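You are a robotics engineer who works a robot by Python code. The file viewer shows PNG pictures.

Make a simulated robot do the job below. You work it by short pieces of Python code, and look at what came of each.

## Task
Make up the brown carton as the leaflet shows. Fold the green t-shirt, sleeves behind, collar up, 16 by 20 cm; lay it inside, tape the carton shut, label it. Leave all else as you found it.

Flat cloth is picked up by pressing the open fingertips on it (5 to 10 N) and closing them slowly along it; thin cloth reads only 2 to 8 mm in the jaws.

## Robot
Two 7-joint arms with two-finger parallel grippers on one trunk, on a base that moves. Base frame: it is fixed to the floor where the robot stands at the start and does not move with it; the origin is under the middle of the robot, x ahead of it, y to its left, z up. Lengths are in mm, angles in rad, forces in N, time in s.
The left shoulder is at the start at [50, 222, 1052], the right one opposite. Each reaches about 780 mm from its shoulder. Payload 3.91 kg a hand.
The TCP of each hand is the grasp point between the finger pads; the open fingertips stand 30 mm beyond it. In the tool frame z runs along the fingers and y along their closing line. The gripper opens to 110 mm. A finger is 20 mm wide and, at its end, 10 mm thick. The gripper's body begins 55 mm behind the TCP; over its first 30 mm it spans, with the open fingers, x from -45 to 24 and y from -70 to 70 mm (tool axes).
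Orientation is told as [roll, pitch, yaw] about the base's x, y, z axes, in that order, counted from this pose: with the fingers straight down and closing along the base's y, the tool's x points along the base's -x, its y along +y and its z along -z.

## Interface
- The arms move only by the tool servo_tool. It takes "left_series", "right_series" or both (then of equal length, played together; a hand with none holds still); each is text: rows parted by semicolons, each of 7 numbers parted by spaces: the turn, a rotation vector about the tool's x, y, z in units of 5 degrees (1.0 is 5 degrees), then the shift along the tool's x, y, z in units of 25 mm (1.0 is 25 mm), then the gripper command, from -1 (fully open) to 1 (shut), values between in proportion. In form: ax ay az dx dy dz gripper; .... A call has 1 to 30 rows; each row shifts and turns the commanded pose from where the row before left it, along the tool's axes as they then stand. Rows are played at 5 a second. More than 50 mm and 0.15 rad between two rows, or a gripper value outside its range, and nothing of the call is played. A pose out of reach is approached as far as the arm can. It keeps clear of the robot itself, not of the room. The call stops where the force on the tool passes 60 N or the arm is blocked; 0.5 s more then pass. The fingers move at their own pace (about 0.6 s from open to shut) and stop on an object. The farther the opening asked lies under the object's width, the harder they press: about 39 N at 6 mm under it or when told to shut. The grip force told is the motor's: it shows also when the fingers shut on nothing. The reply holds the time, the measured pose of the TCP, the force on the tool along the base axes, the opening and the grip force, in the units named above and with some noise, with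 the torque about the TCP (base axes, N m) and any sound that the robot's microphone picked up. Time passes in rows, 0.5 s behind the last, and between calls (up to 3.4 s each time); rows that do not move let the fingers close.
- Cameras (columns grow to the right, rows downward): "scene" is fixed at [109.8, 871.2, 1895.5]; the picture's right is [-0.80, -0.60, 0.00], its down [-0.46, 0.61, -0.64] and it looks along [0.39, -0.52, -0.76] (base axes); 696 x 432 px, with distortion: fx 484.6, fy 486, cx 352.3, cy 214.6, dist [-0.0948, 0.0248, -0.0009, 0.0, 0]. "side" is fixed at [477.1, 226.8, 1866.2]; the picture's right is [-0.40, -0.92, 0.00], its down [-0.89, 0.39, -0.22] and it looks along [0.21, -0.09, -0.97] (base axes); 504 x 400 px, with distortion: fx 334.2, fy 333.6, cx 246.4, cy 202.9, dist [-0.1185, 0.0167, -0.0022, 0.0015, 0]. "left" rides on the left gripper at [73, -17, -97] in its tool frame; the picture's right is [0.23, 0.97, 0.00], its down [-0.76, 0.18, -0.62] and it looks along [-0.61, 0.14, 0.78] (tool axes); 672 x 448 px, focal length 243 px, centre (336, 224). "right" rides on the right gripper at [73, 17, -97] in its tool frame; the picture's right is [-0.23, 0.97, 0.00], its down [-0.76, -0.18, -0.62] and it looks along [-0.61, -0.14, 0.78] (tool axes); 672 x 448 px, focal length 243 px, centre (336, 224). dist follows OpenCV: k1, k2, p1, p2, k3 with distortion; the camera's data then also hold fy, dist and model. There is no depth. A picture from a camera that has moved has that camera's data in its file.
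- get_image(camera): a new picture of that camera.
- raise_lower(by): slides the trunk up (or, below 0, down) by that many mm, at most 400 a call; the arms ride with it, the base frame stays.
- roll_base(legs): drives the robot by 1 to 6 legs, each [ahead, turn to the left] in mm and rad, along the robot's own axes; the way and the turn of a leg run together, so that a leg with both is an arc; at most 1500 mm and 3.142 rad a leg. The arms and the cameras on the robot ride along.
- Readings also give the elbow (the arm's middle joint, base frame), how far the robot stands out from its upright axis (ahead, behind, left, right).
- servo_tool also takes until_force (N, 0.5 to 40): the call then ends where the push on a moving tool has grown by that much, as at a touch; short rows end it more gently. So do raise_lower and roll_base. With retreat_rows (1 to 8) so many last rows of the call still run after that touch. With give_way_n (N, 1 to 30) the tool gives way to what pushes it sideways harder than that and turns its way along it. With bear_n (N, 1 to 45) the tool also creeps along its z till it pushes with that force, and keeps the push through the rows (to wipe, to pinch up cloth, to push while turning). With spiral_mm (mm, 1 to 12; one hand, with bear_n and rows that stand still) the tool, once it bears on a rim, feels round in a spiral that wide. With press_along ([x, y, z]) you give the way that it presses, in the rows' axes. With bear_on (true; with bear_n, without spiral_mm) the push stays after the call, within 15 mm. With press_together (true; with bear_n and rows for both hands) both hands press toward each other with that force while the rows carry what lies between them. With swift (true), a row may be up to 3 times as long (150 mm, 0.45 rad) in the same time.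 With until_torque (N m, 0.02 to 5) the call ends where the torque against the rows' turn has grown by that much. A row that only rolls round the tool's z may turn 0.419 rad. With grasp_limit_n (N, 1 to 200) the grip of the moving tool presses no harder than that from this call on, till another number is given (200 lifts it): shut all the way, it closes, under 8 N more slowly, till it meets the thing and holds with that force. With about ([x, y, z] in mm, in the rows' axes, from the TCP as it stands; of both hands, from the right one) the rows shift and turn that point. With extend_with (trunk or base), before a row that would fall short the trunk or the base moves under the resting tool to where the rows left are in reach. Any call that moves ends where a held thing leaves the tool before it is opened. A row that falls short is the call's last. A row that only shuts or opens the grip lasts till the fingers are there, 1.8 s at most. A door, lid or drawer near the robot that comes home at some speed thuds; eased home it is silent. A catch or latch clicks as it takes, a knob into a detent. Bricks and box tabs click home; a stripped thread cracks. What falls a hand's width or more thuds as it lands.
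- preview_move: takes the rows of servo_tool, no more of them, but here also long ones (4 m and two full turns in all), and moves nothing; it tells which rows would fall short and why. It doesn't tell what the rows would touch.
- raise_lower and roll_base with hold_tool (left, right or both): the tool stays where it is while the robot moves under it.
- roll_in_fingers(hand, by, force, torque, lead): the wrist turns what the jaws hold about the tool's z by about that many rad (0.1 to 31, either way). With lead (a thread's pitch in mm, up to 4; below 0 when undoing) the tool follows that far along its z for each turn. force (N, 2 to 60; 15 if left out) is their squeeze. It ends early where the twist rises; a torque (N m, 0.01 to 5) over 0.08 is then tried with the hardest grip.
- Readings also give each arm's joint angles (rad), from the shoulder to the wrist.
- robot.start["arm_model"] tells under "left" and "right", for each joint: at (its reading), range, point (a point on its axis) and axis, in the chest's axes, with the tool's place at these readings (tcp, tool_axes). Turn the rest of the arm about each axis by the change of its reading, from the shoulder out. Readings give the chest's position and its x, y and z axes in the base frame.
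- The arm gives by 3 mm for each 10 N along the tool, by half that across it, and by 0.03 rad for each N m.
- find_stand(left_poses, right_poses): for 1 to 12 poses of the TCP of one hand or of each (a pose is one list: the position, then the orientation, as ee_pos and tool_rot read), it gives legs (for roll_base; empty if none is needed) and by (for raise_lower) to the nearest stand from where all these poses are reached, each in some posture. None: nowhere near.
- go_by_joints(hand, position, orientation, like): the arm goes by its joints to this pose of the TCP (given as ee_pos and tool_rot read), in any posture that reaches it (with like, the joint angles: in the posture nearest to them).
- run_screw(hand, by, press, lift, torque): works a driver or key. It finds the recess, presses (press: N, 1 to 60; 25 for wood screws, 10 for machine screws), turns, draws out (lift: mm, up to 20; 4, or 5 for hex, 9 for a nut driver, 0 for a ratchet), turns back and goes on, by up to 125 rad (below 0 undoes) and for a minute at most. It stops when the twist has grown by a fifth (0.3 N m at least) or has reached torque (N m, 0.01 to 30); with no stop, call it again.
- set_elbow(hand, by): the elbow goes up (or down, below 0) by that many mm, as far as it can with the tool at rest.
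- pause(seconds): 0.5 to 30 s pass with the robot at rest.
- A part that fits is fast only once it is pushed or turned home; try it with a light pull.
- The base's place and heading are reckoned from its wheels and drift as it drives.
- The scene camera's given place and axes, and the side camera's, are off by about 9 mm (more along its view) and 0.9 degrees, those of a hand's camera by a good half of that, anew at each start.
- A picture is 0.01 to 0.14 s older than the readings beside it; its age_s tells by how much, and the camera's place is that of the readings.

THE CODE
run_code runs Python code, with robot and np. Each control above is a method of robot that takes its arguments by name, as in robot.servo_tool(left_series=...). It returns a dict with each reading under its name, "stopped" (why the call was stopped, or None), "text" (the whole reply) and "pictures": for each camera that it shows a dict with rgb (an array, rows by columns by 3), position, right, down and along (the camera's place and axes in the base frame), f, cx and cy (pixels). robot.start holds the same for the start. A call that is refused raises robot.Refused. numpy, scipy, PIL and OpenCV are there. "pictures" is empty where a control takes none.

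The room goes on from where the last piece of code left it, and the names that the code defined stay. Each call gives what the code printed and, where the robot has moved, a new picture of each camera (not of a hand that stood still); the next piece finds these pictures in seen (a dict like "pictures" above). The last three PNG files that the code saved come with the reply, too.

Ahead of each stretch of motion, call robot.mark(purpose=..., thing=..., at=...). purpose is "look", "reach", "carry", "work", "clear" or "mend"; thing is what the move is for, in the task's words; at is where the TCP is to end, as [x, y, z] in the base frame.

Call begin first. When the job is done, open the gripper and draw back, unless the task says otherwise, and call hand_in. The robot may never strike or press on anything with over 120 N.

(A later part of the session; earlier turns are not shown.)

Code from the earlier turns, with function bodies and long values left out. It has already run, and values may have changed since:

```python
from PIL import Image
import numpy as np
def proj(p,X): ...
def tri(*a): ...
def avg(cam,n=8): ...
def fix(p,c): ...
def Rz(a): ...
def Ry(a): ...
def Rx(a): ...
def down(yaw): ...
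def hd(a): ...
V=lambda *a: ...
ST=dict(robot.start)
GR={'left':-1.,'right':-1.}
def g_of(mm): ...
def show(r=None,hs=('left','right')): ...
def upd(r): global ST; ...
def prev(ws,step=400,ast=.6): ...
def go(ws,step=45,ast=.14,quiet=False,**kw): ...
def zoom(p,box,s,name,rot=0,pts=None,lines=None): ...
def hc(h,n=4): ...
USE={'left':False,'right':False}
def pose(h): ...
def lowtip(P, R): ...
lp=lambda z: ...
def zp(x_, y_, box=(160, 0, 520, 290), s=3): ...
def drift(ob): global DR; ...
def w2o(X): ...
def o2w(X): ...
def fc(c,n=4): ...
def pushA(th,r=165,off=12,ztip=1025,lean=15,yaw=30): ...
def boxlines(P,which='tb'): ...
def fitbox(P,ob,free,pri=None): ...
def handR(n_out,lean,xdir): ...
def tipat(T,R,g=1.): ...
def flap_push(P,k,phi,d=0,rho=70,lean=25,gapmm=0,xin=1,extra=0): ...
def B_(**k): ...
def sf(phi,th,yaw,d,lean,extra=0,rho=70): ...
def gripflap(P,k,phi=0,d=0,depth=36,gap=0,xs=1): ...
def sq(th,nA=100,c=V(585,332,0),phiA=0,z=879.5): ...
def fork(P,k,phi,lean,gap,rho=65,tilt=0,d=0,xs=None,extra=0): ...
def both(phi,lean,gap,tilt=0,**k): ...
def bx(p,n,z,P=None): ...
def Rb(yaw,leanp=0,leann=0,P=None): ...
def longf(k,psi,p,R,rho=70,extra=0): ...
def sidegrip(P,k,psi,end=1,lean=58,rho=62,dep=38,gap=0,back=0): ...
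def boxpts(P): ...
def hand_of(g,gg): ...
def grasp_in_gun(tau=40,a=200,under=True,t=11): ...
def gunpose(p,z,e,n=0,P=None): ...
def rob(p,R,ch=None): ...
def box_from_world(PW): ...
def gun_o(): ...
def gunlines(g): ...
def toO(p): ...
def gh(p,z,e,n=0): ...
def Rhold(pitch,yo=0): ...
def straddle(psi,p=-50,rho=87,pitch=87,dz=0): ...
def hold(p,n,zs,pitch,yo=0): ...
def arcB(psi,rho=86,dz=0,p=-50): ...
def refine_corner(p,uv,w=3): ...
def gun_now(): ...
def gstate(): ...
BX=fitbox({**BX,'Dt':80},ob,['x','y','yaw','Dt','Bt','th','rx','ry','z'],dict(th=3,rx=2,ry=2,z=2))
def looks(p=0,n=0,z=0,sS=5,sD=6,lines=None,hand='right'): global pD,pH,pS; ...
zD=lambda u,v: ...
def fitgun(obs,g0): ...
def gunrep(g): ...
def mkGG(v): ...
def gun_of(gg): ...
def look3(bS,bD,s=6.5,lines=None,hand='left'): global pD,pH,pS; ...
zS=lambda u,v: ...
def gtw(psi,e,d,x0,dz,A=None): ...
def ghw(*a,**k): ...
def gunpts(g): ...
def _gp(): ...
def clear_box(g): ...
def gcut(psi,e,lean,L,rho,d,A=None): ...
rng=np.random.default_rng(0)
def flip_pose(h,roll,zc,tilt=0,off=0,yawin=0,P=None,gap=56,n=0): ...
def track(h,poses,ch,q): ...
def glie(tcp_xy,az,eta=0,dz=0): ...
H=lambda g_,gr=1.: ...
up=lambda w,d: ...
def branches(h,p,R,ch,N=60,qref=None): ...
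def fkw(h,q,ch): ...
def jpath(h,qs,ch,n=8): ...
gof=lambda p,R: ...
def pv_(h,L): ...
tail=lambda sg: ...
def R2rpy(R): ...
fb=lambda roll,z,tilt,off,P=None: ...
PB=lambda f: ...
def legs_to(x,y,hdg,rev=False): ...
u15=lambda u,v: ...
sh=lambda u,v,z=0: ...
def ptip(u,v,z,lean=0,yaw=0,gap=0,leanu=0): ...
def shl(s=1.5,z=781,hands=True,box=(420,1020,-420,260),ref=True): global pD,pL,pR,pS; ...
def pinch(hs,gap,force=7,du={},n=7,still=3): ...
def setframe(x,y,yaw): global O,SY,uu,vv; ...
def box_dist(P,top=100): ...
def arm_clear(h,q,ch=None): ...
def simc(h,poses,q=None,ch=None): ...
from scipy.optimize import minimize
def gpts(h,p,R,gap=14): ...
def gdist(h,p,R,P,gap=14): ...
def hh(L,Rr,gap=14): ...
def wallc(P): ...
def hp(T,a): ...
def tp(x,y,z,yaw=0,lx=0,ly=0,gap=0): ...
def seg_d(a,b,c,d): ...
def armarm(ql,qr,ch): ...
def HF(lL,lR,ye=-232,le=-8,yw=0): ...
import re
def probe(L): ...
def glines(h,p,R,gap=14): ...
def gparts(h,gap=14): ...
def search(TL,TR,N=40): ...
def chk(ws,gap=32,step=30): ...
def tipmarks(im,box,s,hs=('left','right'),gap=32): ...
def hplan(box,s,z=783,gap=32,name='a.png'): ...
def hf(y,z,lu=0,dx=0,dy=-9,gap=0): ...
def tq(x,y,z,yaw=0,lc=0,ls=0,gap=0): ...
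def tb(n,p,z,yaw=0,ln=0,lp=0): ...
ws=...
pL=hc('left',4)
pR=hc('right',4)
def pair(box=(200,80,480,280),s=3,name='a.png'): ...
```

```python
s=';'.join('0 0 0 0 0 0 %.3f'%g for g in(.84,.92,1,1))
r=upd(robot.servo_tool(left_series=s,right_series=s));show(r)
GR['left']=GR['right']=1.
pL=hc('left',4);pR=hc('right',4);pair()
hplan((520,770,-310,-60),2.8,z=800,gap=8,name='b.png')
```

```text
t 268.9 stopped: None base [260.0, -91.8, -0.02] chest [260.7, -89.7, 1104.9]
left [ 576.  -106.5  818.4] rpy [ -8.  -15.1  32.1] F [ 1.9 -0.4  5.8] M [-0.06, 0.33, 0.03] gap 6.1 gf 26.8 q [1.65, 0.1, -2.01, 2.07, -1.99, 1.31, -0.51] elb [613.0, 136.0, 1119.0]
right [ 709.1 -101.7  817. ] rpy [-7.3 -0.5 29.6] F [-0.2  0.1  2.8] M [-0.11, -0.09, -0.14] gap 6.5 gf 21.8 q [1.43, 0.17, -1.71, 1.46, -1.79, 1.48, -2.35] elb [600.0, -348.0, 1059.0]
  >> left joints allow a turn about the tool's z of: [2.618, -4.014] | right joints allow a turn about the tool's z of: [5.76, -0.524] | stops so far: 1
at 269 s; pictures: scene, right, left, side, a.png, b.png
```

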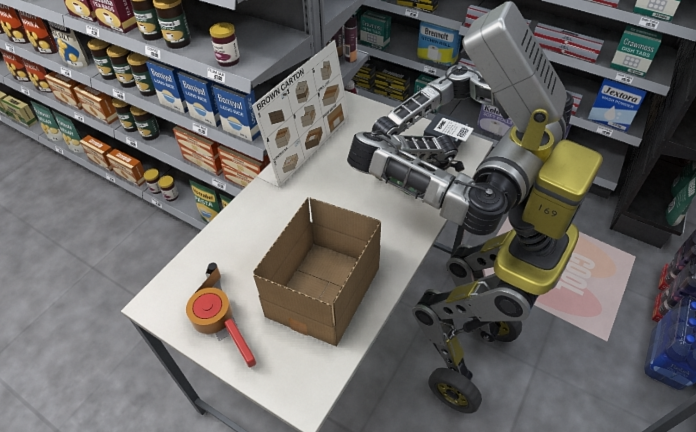

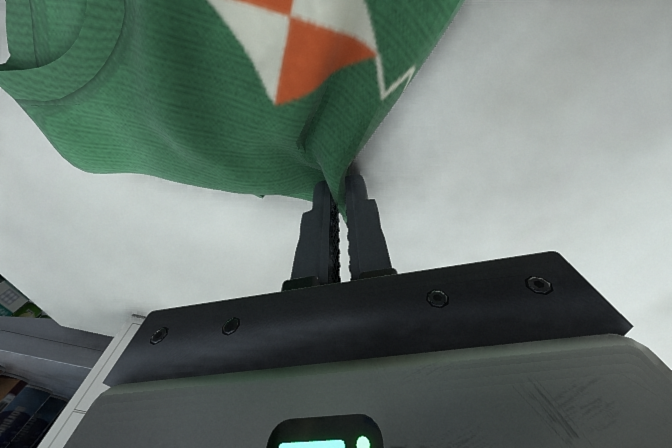

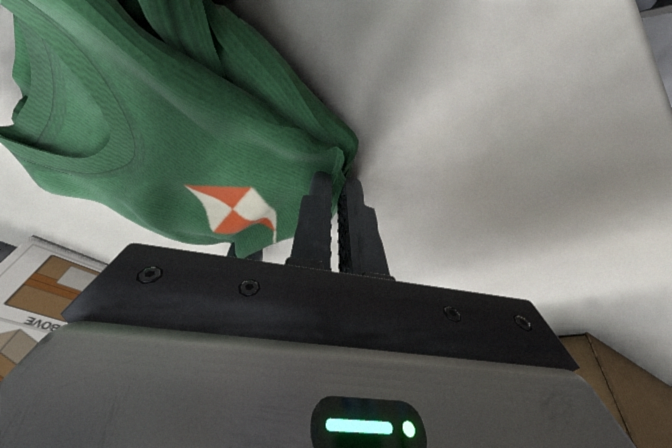

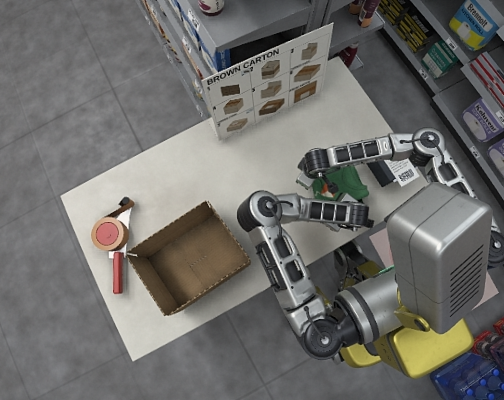

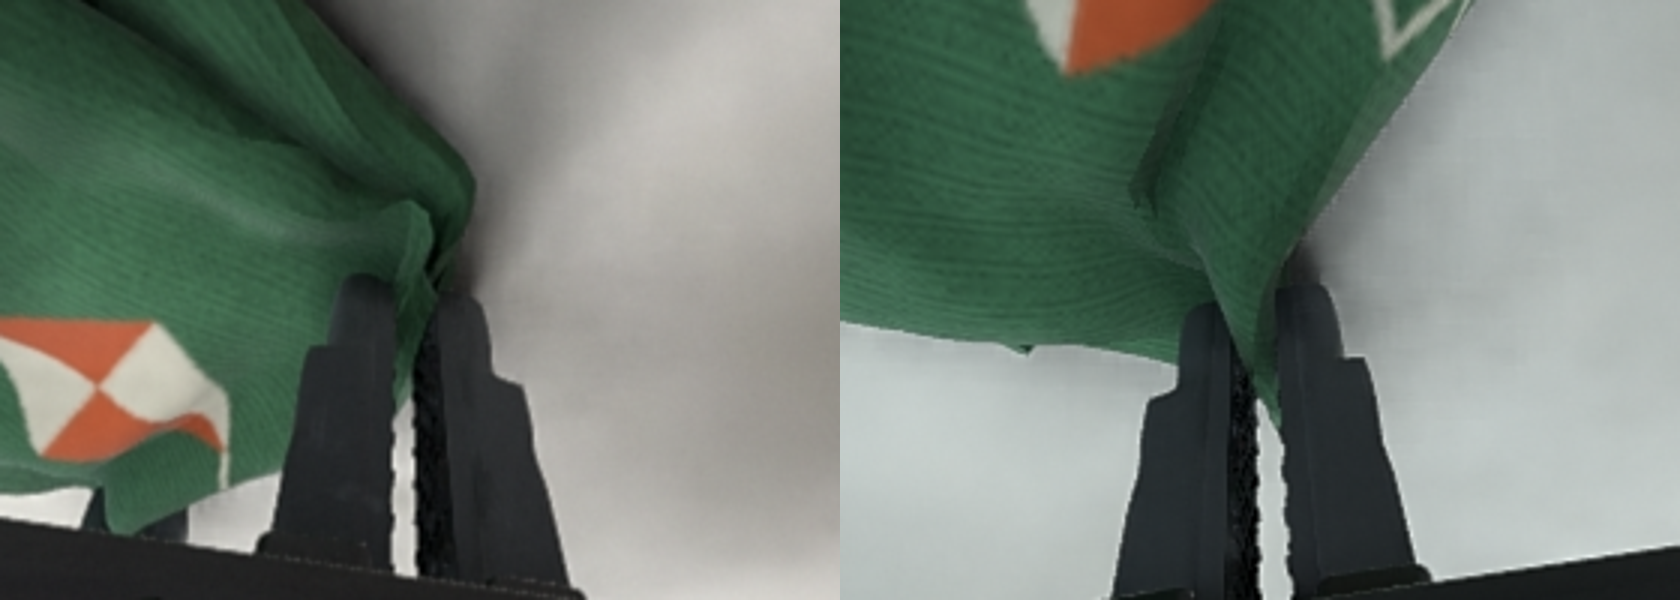

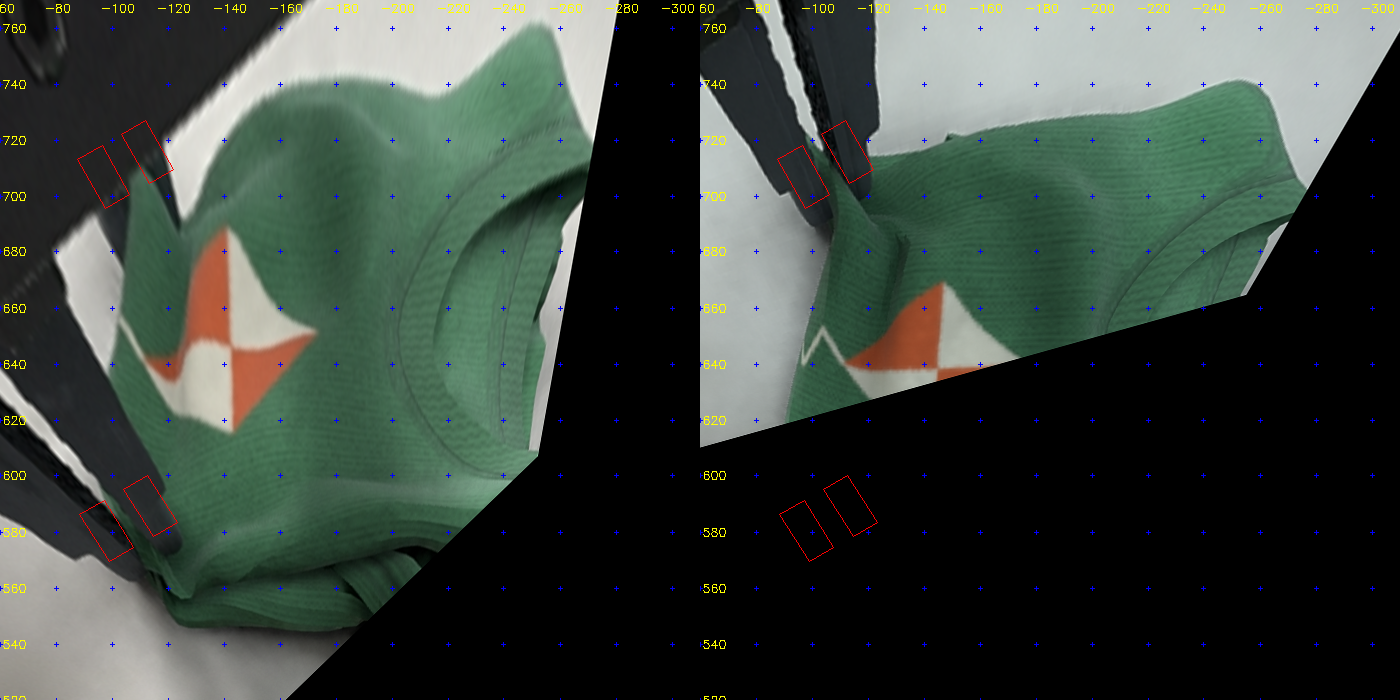

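```python
import linecache
ks=[k for k in linecache.cache if 'site-packages' not in k and 'python3' not in k]
print(len(ks),ks[:5],ks[-5:])
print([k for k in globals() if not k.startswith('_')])
```

```text
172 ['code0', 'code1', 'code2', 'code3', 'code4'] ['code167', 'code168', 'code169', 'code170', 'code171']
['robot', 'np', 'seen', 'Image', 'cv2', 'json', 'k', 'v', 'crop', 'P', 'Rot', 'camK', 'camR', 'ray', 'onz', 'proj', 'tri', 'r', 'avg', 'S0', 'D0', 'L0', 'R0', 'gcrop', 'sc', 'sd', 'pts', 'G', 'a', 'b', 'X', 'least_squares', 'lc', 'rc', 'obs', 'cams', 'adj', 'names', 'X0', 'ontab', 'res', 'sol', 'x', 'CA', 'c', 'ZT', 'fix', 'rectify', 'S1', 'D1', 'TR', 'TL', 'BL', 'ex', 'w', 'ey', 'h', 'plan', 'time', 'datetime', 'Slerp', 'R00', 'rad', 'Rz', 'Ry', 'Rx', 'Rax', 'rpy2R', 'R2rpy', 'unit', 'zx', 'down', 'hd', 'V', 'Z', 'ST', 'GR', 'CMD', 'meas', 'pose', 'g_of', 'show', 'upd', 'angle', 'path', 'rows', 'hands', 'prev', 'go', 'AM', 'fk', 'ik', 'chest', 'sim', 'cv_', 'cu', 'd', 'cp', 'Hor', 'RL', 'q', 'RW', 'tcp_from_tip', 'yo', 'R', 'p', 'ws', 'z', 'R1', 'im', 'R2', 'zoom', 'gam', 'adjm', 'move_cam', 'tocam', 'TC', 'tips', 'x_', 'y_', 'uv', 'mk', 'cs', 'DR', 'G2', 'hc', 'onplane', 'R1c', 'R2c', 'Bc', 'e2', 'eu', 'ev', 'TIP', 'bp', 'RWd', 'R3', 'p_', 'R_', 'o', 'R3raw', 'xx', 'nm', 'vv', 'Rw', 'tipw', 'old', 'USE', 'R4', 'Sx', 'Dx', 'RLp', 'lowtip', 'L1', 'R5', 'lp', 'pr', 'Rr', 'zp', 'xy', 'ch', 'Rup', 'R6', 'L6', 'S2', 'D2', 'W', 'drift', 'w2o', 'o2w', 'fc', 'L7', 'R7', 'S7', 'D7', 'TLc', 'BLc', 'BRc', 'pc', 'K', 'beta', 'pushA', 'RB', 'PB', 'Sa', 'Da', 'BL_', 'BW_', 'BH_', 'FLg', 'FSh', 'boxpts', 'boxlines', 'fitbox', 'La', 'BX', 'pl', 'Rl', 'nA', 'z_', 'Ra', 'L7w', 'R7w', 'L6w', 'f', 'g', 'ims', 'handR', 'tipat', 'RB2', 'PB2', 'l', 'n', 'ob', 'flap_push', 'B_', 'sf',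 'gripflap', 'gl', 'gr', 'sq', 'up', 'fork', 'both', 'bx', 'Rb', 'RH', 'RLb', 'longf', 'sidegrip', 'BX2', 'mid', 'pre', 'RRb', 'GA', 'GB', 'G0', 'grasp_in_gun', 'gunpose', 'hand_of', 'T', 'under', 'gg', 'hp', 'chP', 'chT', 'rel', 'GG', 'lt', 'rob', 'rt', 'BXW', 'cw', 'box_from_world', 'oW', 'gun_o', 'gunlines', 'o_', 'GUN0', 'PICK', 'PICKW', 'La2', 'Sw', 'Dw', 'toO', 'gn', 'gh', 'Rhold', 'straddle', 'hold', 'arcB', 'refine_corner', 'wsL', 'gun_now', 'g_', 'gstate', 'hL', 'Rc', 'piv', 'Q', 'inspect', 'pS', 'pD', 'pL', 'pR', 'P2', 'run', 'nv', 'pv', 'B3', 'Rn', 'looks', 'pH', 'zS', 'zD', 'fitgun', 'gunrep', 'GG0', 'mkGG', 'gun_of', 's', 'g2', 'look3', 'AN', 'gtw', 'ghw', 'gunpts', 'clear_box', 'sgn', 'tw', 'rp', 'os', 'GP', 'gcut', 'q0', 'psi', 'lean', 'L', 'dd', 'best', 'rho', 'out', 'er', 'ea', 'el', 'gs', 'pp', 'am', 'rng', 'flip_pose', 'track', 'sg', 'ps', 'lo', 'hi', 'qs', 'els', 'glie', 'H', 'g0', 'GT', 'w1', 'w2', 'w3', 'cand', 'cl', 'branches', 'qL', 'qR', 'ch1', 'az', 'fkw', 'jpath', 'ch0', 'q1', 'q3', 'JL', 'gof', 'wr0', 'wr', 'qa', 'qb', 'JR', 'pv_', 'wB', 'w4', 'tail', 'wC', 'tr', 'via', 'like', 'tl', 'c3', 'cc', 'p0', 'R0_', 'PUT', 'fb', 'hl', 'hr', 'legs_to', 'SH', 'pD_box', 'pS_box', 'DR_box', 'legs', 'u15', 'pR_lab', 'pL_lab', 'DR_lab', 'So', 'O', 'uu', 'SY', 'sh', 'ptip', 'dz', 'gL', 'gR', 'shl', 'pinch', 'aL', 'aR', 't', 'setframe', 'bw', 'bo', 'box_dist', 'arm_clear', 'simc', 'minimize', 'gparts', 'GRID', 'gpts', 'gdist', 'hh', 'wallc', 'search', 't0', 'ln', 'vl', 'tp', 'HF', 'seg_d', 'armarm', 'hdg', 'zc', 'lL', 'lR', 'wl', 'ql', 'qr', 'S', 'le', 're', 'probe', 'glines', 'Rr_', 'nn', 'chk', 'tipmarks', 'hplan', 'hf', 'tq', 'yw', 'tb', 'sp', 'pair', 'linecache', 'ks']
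at 269 s; pictures: none, as the robot has not moved
```

```python
src={int(k[4:]):''.join(linecache.cache[k][2]) for k in ks if k.startswith('code')}
for i,s in sorted(src.items()):
    if i>160: continue
    L=[l.strip() for l in s.split('\n') if re.search(r'robot\.(roll_base|raise_lower|set_elbow|mark)|legs=',l)]
    if L: print(i,' || '.join(x[:150] for x in L))
```

```text
9 robot.mark(purpose='reach',thing='brown carton',at=[float(v) for v in p]) || r=upd(robot.roll_base(legs=[[0,0.52]]));show()
19 robot.mark(purpose='work',thing='brown carton',at=[float(v) for v in tipw(75,6,803,14)[0]])
21 robot.mark(purpose='reach',thing='brown carton',at=[float(v) for v in lowtip(bp(5,128,800),RLp)])
22 robot.mark(purpose='work',thing='brown carton',at=[float(v) for v in tipw(75,20,816,12)[0]])
25 robot.mark(purpose='carry',thing='brown carton',at=[646,371,1065])
27 r=upd(robot.raise_lower(by=150));show()
29 r=upd(robot.roll_base(legs=[[250,0]]));show()
32 robot.mark(purpose='reach',thing='brown carton',at=[float(v) for v in pushA(3,off=22)[0]]) || robot.mark(purpose='work',thing='brown carton',at=[float(v) for v in pushA(60,lean=22)[0]])
33 robot.mark(purpose='work',thing='brown carton',at=[float(v) for v in pushA(105,lean=25)[0]])
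40 robot.mark(purpose='carry',thing='brown carton',at=[float(v) for v in PB2]) || robot.mark(purpose='clear',thing='brown carton',at=[670,382,1135]) || robot.mark(purpose='reach',thing='brown carton',at=[float(v) for v in c-l*165+1080*Z])
42 robot.mark(purpose='work',thing='brown carton',at=[float(v) for v in sf(60,90,6,35,26)['right'][0]])
44 robot.mark(purpose='mend',thing='brown carton',at=[665,250,1135])
46 robot.mark(purpose='reach',thing='brown carton',at=[float(v) for v in gr[0]]) || robot.mark(purpose='work',thing='brown carton',at=[float(v) for v in sq(90)['right'][0]])
48 robot.mark(purpose='work',thing='brown carton',at=[float(v) for v in both(60,25,38,8)['right'][0]])
49 robot.mark(purpose='work',thing='brown carton',at=[float(v) for v in both(130,10,3,10)['right'][0]])
50 robot.mark(purpose='reach',thing='brown carton',at=[float(v) for v in longf('B',0,80,RLb,extra=12)[0]])
51 robot.mark(purpose='work',thing='brown carton',at=[float(v) for v in longf('B',88,80,RLb)[0]])
53 robot.mark(purpose='reach',thing='brown carton',at=[float(v) for v in sidegrip(BX,'B',2)[0]])
55 robot.mark(purpose='work',thing='brown carton',at=[float(v) for v in sidegrip(BX2,'B',70)[0]])
56 robot.mark(purpose='reach',thing='brown carton',at=[float(v) for v in longf('D',0,0,RRb,extra=12)[0]]) || robot.mark(purpose='work',thing='brown carton',at=[float(v) for v in longf('D',90,0,RRb)[0]])
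57 robot.mark(purpose='clear',thing='brown carton',at=[560,200,1150])
61 robot.mark(purpose='reach',thing='tape gun',at=[float(v) for v in hp[0]]) || r=upd(robot.roll_base(legs=[[50,-0.87]]));show()
65 r=upd(robot.set_elbow(hand='left',by=40));print(ST['left_elbow'])
66 robot.mark(purpose='carry',thing='tape gun',at=[620,110,1150])
67 r=upd(robot.roll_base(legs=[[-130,0.24]]));show()
69 robot.mark(purpose='reach',thing='brown carton',at=[float(v) for v in straddle(38,dz=25)[0]])
71 robot.mark(purpose='work',thing='brown carton',at=[float(v) for v in straddle(90)[0]])
72 r=upd(robot.set_elbow(hand='right',by=-260));show(hs=['right'])
74 robot.mark(purpose='mend',thing='brown carton',at=[float(v) for v in arcB(90)[0]])
77 robot.mark(purpose='carry',thing='tape gun',at=[float(v) for v in gh(-175,-48,105)[0]])
79 robot.mark(purpose='work',thing='tape',at=[float(v) for v in gh(-139,-10,105)[0]])
89 robot.mark(purpose='work',thing='tape over the bottom seam of the carton',at=gh(-118,14,92)[0].tolist())
91 robot.mark(purpose='work',thing='steady the carton for taping',at=b[0].tolist())
92 robot.mark(purpose='work',thing='tape along the bottom seam',at=gh(110,9.5,58)[0].tolist())
93 robot.mark(purpose='work',thing='tape down the left end wall',at=gh(139,-72,22)[0].tolist())
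96 robot.mark(purpose='mend',thing='tape gun, turned in the jaws',at=gh(115,13,25)[0].tolist())
98 robot.mark(purpose='work',thing='tape over the left edge',at=gh(143,-14,22)[0].tolist())
99 robot.mark(purpose='work',thing='tape down the left end wall',at=gh(141,-72,22)[0].tolist())
100 robot.mark(purpose='work',thing='cut the tape',at=gh(141,-72,46)[0].tolist())
101 robot.mark(purpose='work',thing='cut the tape',at=gh(141,-84,46)[0].tolist())
102 robot.mark(purpose='clear',thing='tape gun off the wall',at=gh(172,-76,24)[0].tolist())
104 robot.mark(purpose='work',thing='cut the tape',at=gh(149,-88,44)[0].tolist())
107 robot.mark(purpose='mend',thing='tape: start the free span near the top edge',at=gh(141,-14,24,5)[0].tolist())
108 robot.mark(purpose='work',thing='cut the tape',at=gh(*run[-1])[0].tolist())
111 robot.mark(purpose='clear',thing='tape gun off the wall',at=gh(180,-50,28,3)[0].tolist())
116 robot.mark(purpose='work',thing='cut the tape with a twist',at=ws[3]['left'][0].tolist())
123 robot.mark(purpose='carry',thing='tape gun, to lay it beside the carton',at=wC[0].tolist())
124 r=upd(robot.set_elbow(hand='left',by=-220));show(r,('left',))
126 r=upd(robot.set_elbow(hand='left',by=-260));show(r,('left',))
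128 robot.mark(purpose='carry',thing='tape gun, to lay it beside the carton',at=H(glie(GT['xy'],GT['az']))[0].tolist()) || r=upd(robot.raise_lower(by=-100));show(r)
130 robot.mark(purpose='clear',thing='tape gun',at=(p0-45*R0_[:,2]+20*Z).tolist()) || robot.mark(purpose='reach',thing='carton, to turn it upright',at=flip_pose('left',0,914,10)[0].tolist())
131 robot.mark(purpose='reach',thing='carton, clamp its end walls',at=flip_pose('left',0,914,10,-3)[0].tolist())
132 robot.mark(purpose='carry',thing='carton, turned upright',at=ws[-1]['left'][0].tolist())
133 robot.mark(purpose='carry',thing='carton, set down upright',at=flip_pose('left',-180,851,10,-.4,P=PB(1))[0].tolist())
134 robot.mark(purpose='clear',thing='carton',at=hl[0].tolist())
135 legs=legs_to(262,-80,0);print(legs) || robot.mark(purpose='reach',thing='green t-shirt',at=[562,40,1075]) || r=upd(robot.roll_base(legs=legs));show(r)
137 robot.mark(purpose='reach',thing='green t-shirt, near sleeve and hem corner',at=ptip(*gL,2)[0].tolist())
138 r=upd(robot.set_elbow(hand='left',by=50));print(ST['left_elbow']) || robot.mark(purpose='reach',thing='green t-shirt, pinch the near side',at=ptip(*gL,0)[0].tolist())
139 robot.mark(purpose='work',thing='green t-shirt, fold the near side behind',at=ptip(282,41,10)[0].tolist())
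141 robot.mark(purpose='mend',thing='green t-shirt, open the fold again and draw it nearer',at=ws[-1]['left'][0].tolist())
142 robot.mark(purpose='work',thing='green t-shirt, fold the near side behind',at=ws[-1]['left'][0].tolist())
143 robot.mark(purpose='clear',thing='green t-shirt, near side',at=ptip(281,150,110,0)[0].tolist())
144 robot.mark(purpose='reach',thing='green t-shirt, far sleeve and hem corner',at=ptip(277,209,3)[0].tolist())
146 robot.mark(purpose='work',thing='green t-shirt, fold the far side behind',at=ws[-1]['left'][0].tolist())
147 robot.mark(purpose='clear',thing='green t-shirt, far side',at=ptip(330,-40,120,25)[0].tolist())
at 269 s; pictures: none, as the robot has not moved
```

```python
def swing(f,z,lL,lR,c0=V(645.5,-103.5,0),c1=V(634,-72,0),a1=71.5,y1=-43.5,vL=0,vR=0):
    c=c0+(c1-c0)*f;a=180+(a1-180)*f;yw=30+(y1-30)*f;s=64-2*f;d=hd(a)*s
    return dict(left=tq(c[0]+d[0],c[1]+d[1],z,yw,lL,7*(1-f)+vL),right=tq(c[0]-d[0],c[1]-d[1],z,yw,lR,7*(1-f)-vR))
for f in (0,.25,.5,.75,1):
    print(f,[(lL,lR,v,round(hh(*[swing(f,200,lL,lR,vL=v,vR=v)[h] for h in('left','right')],7))) for lL,lR,v in((15,0,0),(8,0,0),(0,0,0),(0,0,2),(8,0,3),(0,8,0),(15,0,4))])
qL=np.array(ST['left_joint angles']);qR=np.array(ST['right_joint angles'])
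ws=[swing(0,144,15,0),swing(0,205,15,0)]+[swing(f,205+211*f,15*(1-f),0,vL=3*f,vR=3*f) for f in(.25,.5,.75,1)]
ch=(261,-90,1240,-1.1)
wl,ql,el=track('left',[w['left'] for w in ws],ch,qL);wr,qr,er=track('right',[w['right'] for w in ws],ch,qR)
print(wl,wr);[print(np.round(a,2).tolist(),np.round(b,2).tolist(),armarm(a,b,ch)) for a,b in zip(ql,qr)]
```

```text
0 [(15, 0, 0, 5), (8, 0, 0, 3), (0, 0, 0, -3), (0, 0, 2, -6), (8, 0, 3, 6), (0, 8, 0, -17), (15, 0, 4, 21)]
0.25 [(15, 0, 0, 10), (8, 0, 0, -2), (0, 0, 0, -10), (0, 0, 2, -1), (8, 0, 3, 2), (0, 8, 0, -11), (15, 0, 4, 14)]
0.5 [(15, 0, 0, 1), (8, 0, 0, 2), (0, 0, 0, 1), (0, 0, 2, 11), (8, 0, 3, 16), (0, 8, 0, 4), (15, 0, 4, 20)]
0.75 [(15, 0, 0, 13), (8, 0, 0, 14), (0, 0, 0, 13), (0, 0, 2, 22), (8, 0, 3, 27), (0, 8, 0, 5), (15, 0, 4, 32)]
1 [(15, 0, 0, 23), (8, 0, 0, 19), (0, 0, 0, 7), (0, 0, 2, 11), (8, 0, 3, 22), (0, 8, 0, 3), (15, 0, 4, 33)]
4.436235602297483e-13 2.369689318819083e-13
[1.57, 0.13, -1.95, 2.07, -2.02, 1.39, -0.54] [1.52, 0.14, -1.83, 1.45, -1.68, 1.38, -2.34] (157, 5)
[1.72, 0.15, -1.85, 2.13, -1.83, 1.42, -0.57] [1.64, 0.16, -1.78, 1.5, -1.57, 1.46, -2.35] (157, 5)
[1.84, 0.4, -1.77, 2.24, -1.65, 1.35, -1.06] [1.75, 0.26, -1.75, 1.58, -1.43, 1.51, -2.06] (162, 3)
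[1.91, 0.58, -1.66, 2.18, -1.41, 1.39, -1.65] [1.88, 0.35, -1.72, 1.69, -1.29, 1.53, -1.74] (153, 8)
[1.96, 0.61, -1.59, 1.99, -1.21, 1.54, -2.18] [2.03, 0.41, -1.7, 1.79, -1.15, 1.54, -1.38] (147, 24)
[2.01, 0.53, -1.54, 1.73, -1.1, 1.72, -2.63] [2.18, 0.41, -1.66, 1.83, -1.02, 1.54, -1.0] (145, 14)
at 269 s; pictures: none, as the robot has not moved
```

```python
robot.mark(purpose='carry',thing='folded green t-shirt, into the carton',at=[675,357,835])
r=upd(robot.raise_lower(by=130));show(r)
USE['left']=USE['right']=False
if not r['stopped']:
    r=go([swing(0,222,15,0,vL=4,vR=4)],step=30)
pS=fc('S',6);pD=fc('D',6);pL=hc('left');pR=hc('right')
c=proj(pS,V(645,-104,900))[0].astype(int);zoom(pS,(c[0]-70,c[1]-60,c[0]+70,c[1]+60),7,'a.png')
pair((100,0,560,300),1.8,'b.png')
```

```text
t 271.2 stopped: None base [260.0, -91.8, -0.02] chest [261.2, -89.6, 1232.3]
left [ 576.3 -106.2  946. ] rpy [ -7.8 -15.1  32. ] F [ 1.7 -0.9  1.1] M [0.0, 0.32, 0.04] gap 6.1 gf 26.0 q [1.65, 0.09, -2.01, 2.07, -1.98, 1.31, -0.51] elb [613.0, 136.0, 1247.0]
right [ 709.4 -102.   944.9] rpy [-7.2 -0.4 29.6] F [ 0.1  0.3 -2.4] M [0.06, 0.15, -0.16] gap 6.1 gf 20.8 q [1.43, 0.17, -1.72, 1.46, -1.78, 1.47, -2.35] elb [600.0, -349.0, 1188.0]
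  >> stops so far: 1
t 272.4 stopped: None base [260.0, -91.7, -0.02] chest [261.2, -89.6, 1232.2]
left [ 571.9 -102.3 1030.8] rpy [-11.4 -14.6  33. ] F [ 2.1 -0.6 -1.7] M [-0.13, 0.1, 0.09] gap 6.1 gf 26.3 q [1.81, 0.19, -1.83, 2.2, -1.81, 1.38, -0.53] elb [605.0, 163.0, 1296.0]
right [ 708.4 -102.8 1031.2] rpy [-2.8  0.  29.9] F [-2.3  0.3 -2.3] M [0.04, 0.06, -0.18] gap 6.1 gf 20.9 q [1.56, 0.22, -1.59, 1.52, -1.62, 1.58, -2.39] elb [601.0, -364.0, 1227.0]
  >> left joints allow a turn about the tool's z of: [2.443, -3.84] | right joints allow a turn about the tool's z of: [5.411, -0.524] | stops so far: 1
  rows 3 / 3 err {'left': [1.4, 0.1], 'right': [0.8, 0.2]}
at 275 s; pictures: scene, right, left, side, a.png, b.png
```

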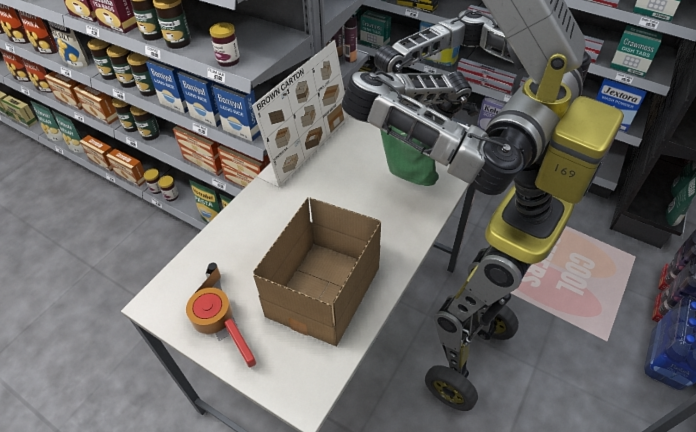

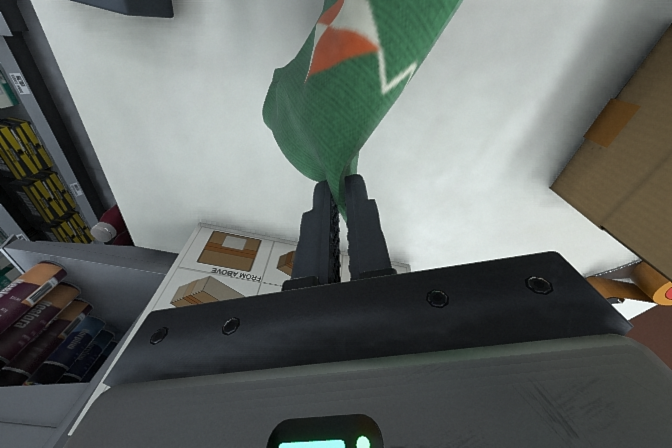

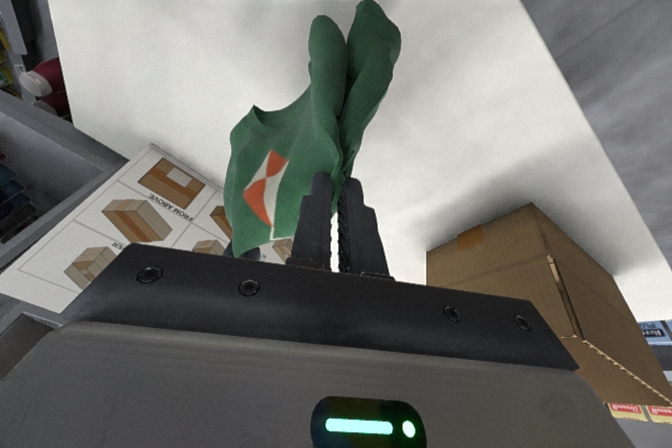

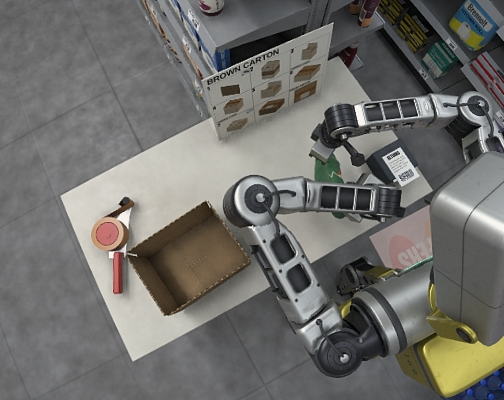

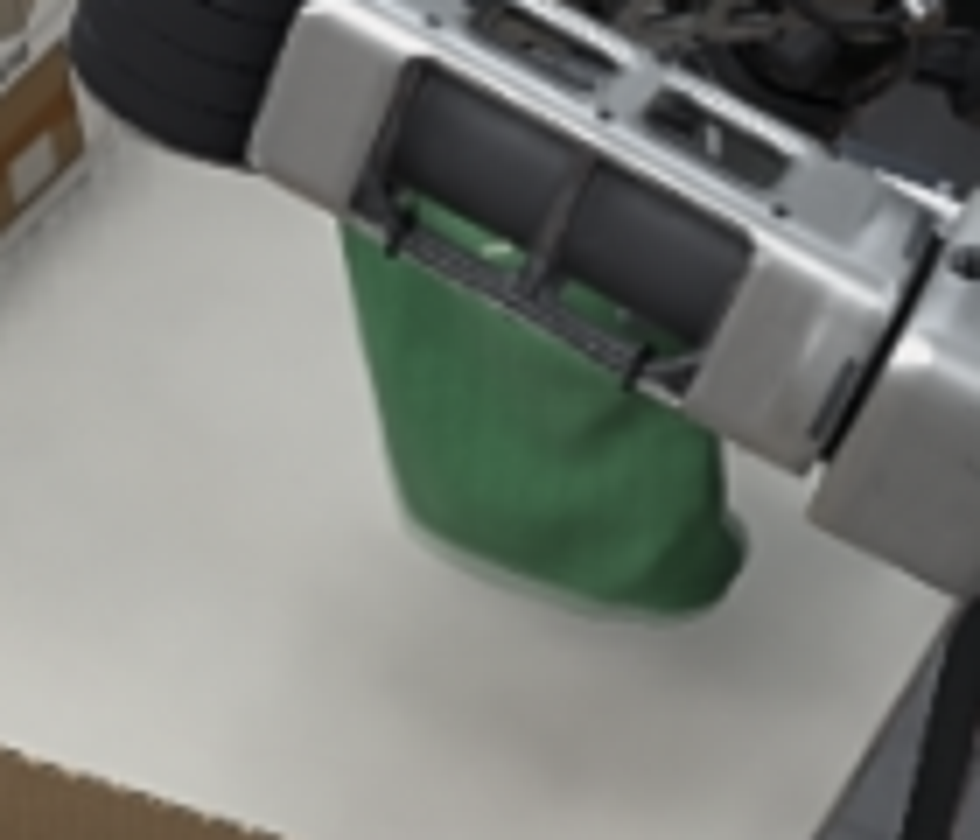

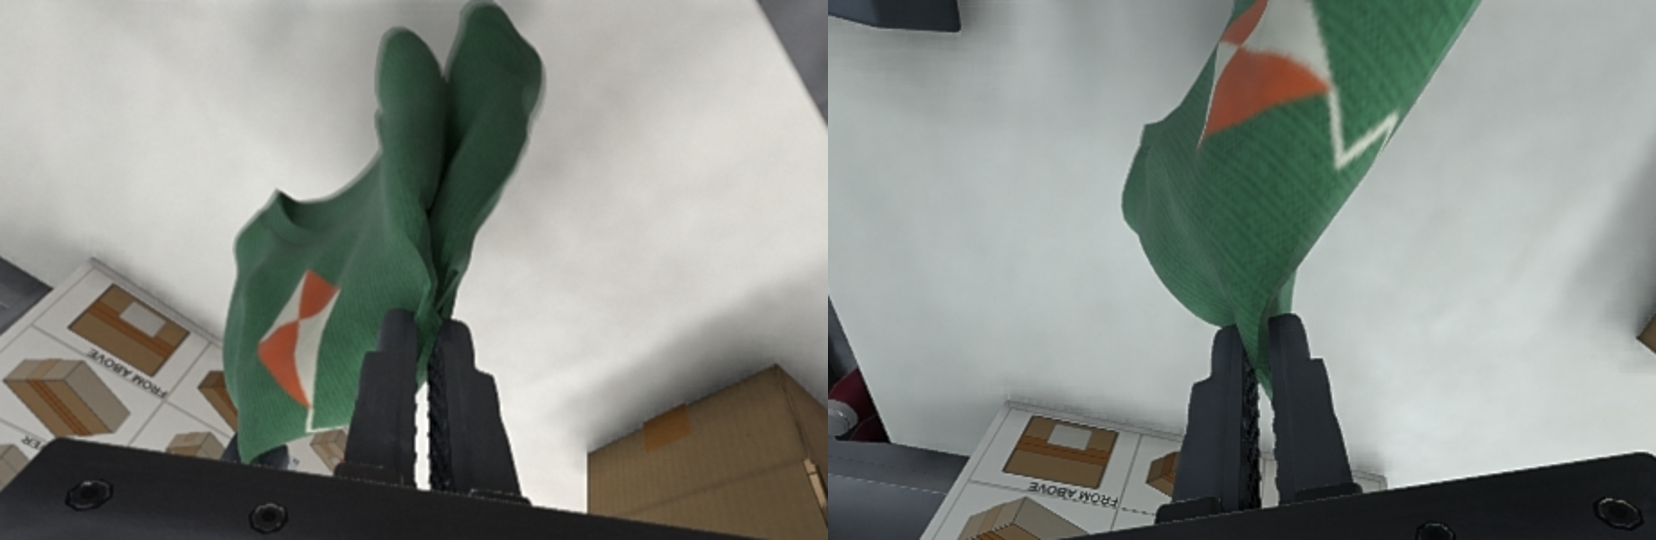

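```python
def swing(f,z,lL,lR,c0=V(645.5,-103.5,0),c1=V(625,-72,0),a1=71.5,y1=-41.5,vL=0,vR=0):
    c=c0+(c1-c0)*f;a=180+(a1-180)*f;yw=30+(y1-30)*f;s=63-3.5*f;d=hd(a)*s
    return dict(left=tq(c[0]+d[0],c[1]+d[1],z,yw,lL,7*(1-f)+vL),right=tq(c[0]-d[0],c[1]-d[1],z,yw,lR,7*(1-f)-vR))
ws=[swing(f,222+198*f,15-9*f,0,vL=4.5-f,vR=4.5-f) for f in(.05,.14,.26,.38,.5,.62,.74,.86,.95,1)]
print([round(hh(w['left'],w['right'],7)) for w in ws])
prev(ws)
```

```text
[18, 13, 9, 14, 19, 24, 29, 23, 17, 15]
10 rows: every row is in reach
at 275 s; pictures: scene, side
```

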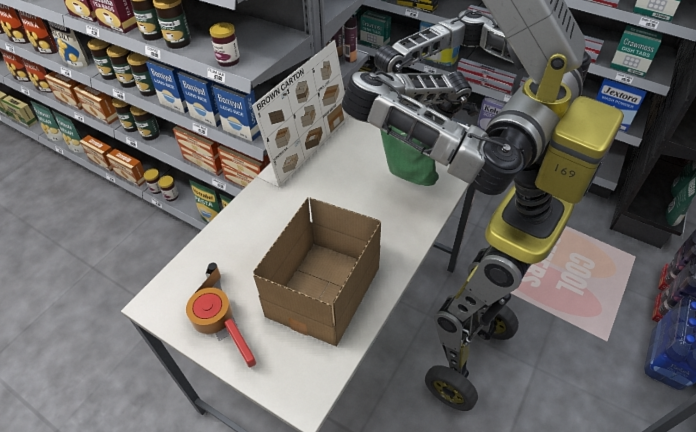

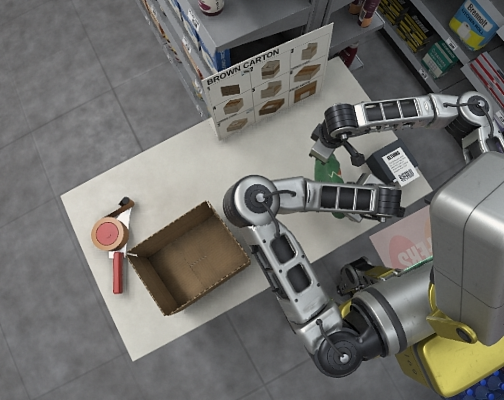

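```python
r=go(ws,step=26,ast=.1)
pS=fc('S',1);pD=fc('D',1);pL=hc('left',1);pR=hc('right',1)
c=proj(pS,V(625,-72,1100))[0].astype(int);zoom(pS,(c[0]-70,c[1]-60,c[0]+70,c[1]+70),7,'a.png')
pair((0,0,672,330),1.3,'b.png')
```

```text
t 278.6 stopped: None base [260.0, -91.8, -0.02] chest [261.1, -89.7, 1235.3]
left [ 641.   -13.5 1229.4] rpy [ -4.   -5.7 -41.3] F [-2.6 -5.   0.7] M [0.02, 0.29, -0.12] gap 5.7 gf 24.2 q [2.0, 0.59, -1.47, 1.83, -1.12, 1.67, -2.54] elb [552.0, 276.0, 1346.0]
right [ 606.1 -128.9 1229.1] rpy [  3.8  -0.2 -41.6] F [ 4.   3.1 -2.9] M [0.2, -0.04, -0.25] gap 6.1 gf 20.3 q [1.96, 0.4, -1.38, 1.85, -1.16, 1.74, -0.91] elb [564.0, -416.0, 1347.0]
  >> left joints allow a turn about the tool's z of: [0.524, -6.109] | right joints allow a turn about the tool's z of: [4.712, -2.094] | stops so far: 1
  rows 18 / 18 err {'left': [2.3, 0.6], 'right': [1.5, 0.3]}
at 279 s; pictures: scene, right, left, side, a.png, b.png
```

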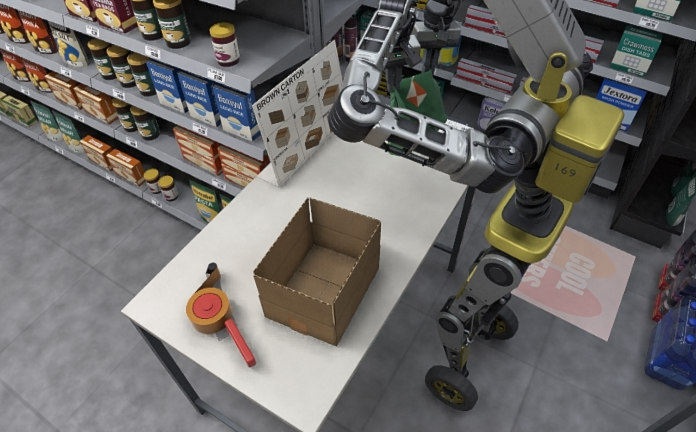

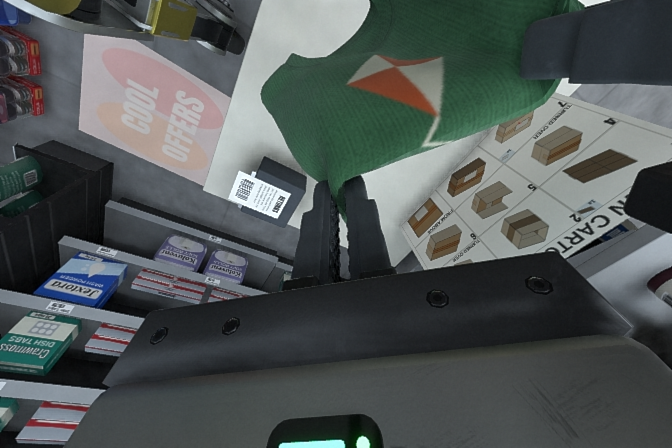

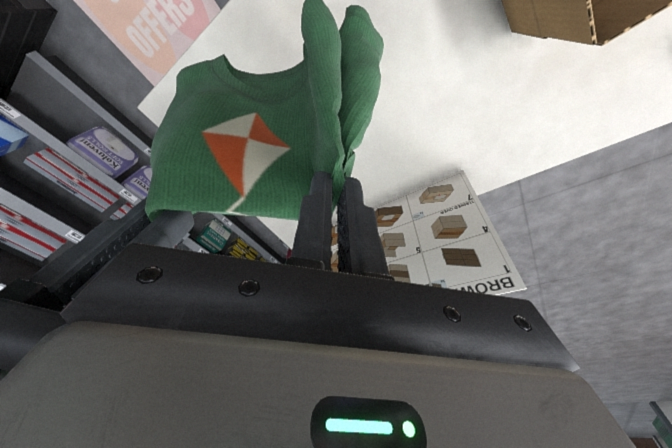

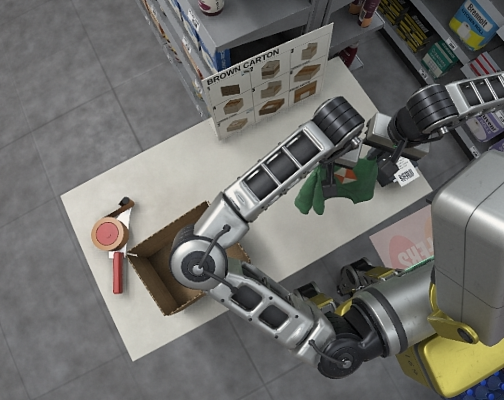

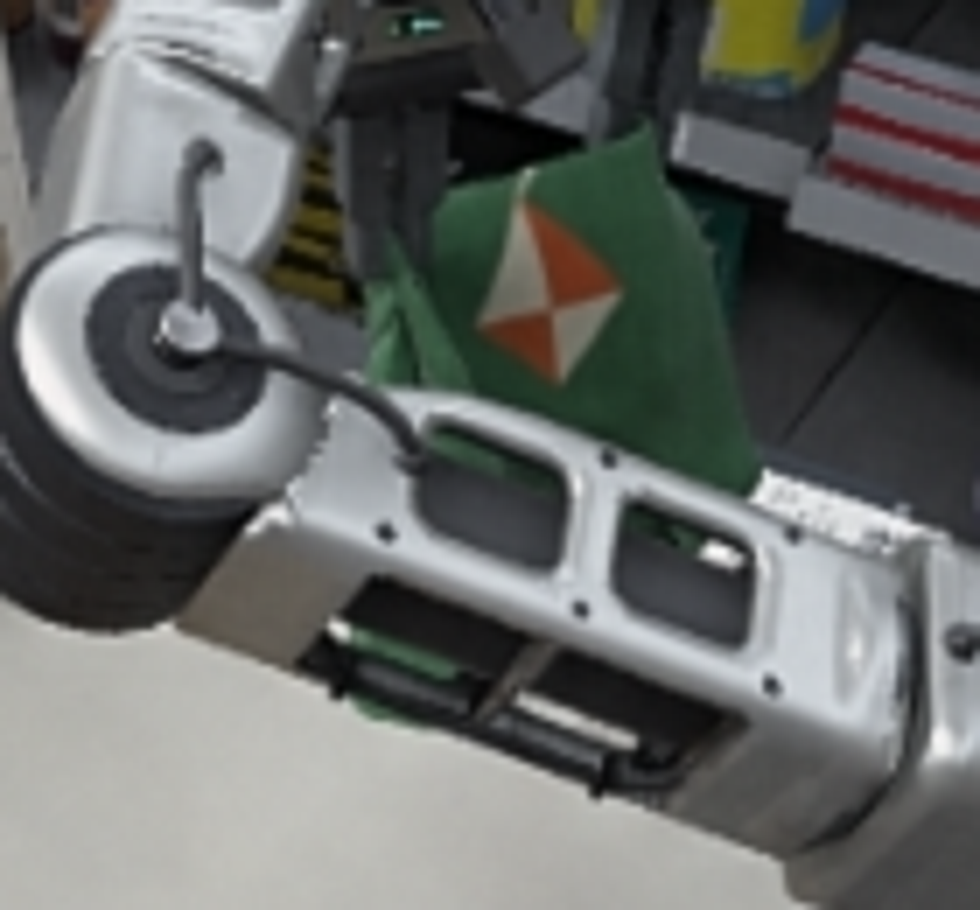

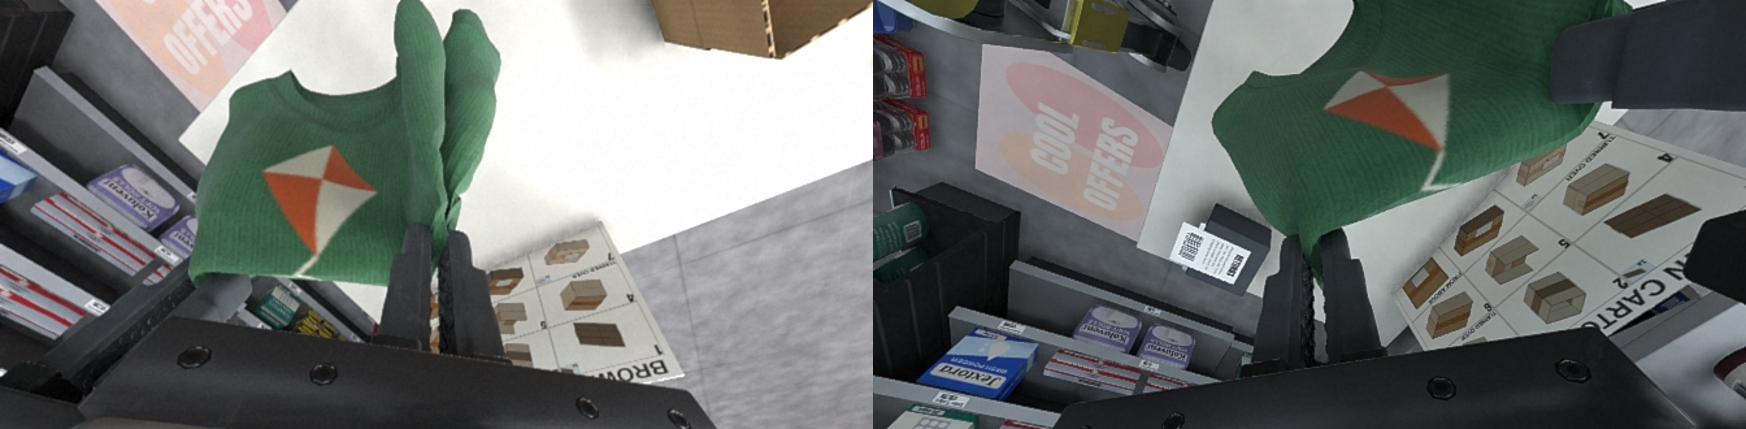

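```python
def pairb(n,h,v,yL,yR,s=57.5):
    dp,lnL,lpL,lnR,lpR=v
    return tb(n,s+dp,h,yL,lnL,lpL),tb(n,-s+dp,h,yR,lnR,lpR)
def clr(L,Rr): return hh(L,Rr,7),wallc(gpts('left',*L,7)),wallc(gpts('right',*Rr,7))
def opt(n,h,yL,yR,N=6,v0=None,reg=0):
    best=None
    for k in range(N):
        a0=V(*v0) if(v0 is not None and k==0) else np.array([-8,20,0,20,0])+rng.normal(0,[6,8,5,8,5]) if v0 is None else np.array(v0)+rng.normal(0,3,5)
        s=minimize(lambda v:-min(*clr(*pairb(n,h,v,yL,yR)),16)+reg*np.sum((v-np.array(v0 if v0 is not None else 0))**2),a0,method='Nelder-Mead',options=dict(maxfev=220,initial_simplex=np.r_[[a0],a0+np.eye(5)*5]))
        if best is None or s.fun<best.fun: best=s
    return best.x.round(1),np.round(clr(*pairb(n,h,best.x,yL,yR)))
def V(*a): return np.array(a,float)
for yL,yR in((-25,-25),(-40,-25),(-40,-40),(-50,-30),(-50,-50),(-60,-40),(-60,-60),(-75,-50),(-75,-75)):
    print(yL,yR,*opt(68,20,yL,yR))
```

```text
-25 -25 [ 1.9 27.9 -0.5 22.5 -1.4] [11. 11. 11.]
-40 -25 [-0.  21.9 -0.6 21.3  0.8] [14. 14. 14.]
-40 -40 [-2.7 20.7  1.4 29.4  0.5] [13. 13. 13.]
-50 -30 [-1.5 20.7 -4.9 28.9 -1.1] [9. 9. 9.]
-50 -50 [-15.   19.3   3.7  31.3   2.8] [7. 7. 7.]
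-60 -40 [-18.9  19.2   0.6  31.9   7.4] [5. 5. 5.]
-60 -60 [-21.7  30.6   7.5  24.9  -1. ] [-2. -2. -2.]
-75 -50 [-18.   18.   -4.7  32.8   1.6] [2. 3. 3.]
-75 -75 [ -2.7  34.4 -12.3  15.9  -6.8] [-2. -1. -1.]
at 279 s; pictures: none, as the robot has not moved
```

```python
r=upd(robot.roll_base(legs=[[-60,1.55],[262,0],[0,-1.045]]));show(r)
USE['left']=USE['right']=False
pS=fix(avg('scene',4),'S');pD=fix(avg('side',4),'D');pL=hc('left',1);pR=hc('right',1)
BX.update(At=0,Bt=0,Ct=0,Dt=0)
zoom(pL,(0,0,672,448),1.6,'a.png',lines=boxlines(BX,'t'));zoom(pR,(0,0,672,448),1.6,'b.png',lines=boxlines(BX,'t'))
```

```text
t 288.6 stopped: stopped in leg 1: the robot was blocked (the scanner: something stands in the base's way); the commanded pose is now the measured one base [244.7, -95.8, 0.49] chest [242.1, -93.5, 1235.3]
left [ 535.6  156.9 1230.2] rpy [ -4.7  -5.6 -13.5] F [ 1.4 -2.8  3.2] M [-0.33, 0.37, -0.23] gap 5.3 gf 24.2 q [2.0, 0.59, -1.46, 1.83, -1.11, 1.67, -2.56] elb [318.0, 368.0, 1344.0]
right [ 563.7   40.7 1229.8] rpy [  4.3  -0.3 -13.5] F [ 0.9  2.4 -2. ] M [0.11, 0.12, -0.38] gap 6.1 gf 19.5 q [1.97, 0.4, -1.38, 1.85, -1.16, 1.74, -0.89] elb [665.0, -232.0, 1348.0]
  >> stops so far: 2 | stopped in leg 1: the robot was blocked (the scanner: something stands in the base's way); the commanded pose is now the measured one
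at 289 s; pictures: scene, right, left, side, a.png, b.png
```

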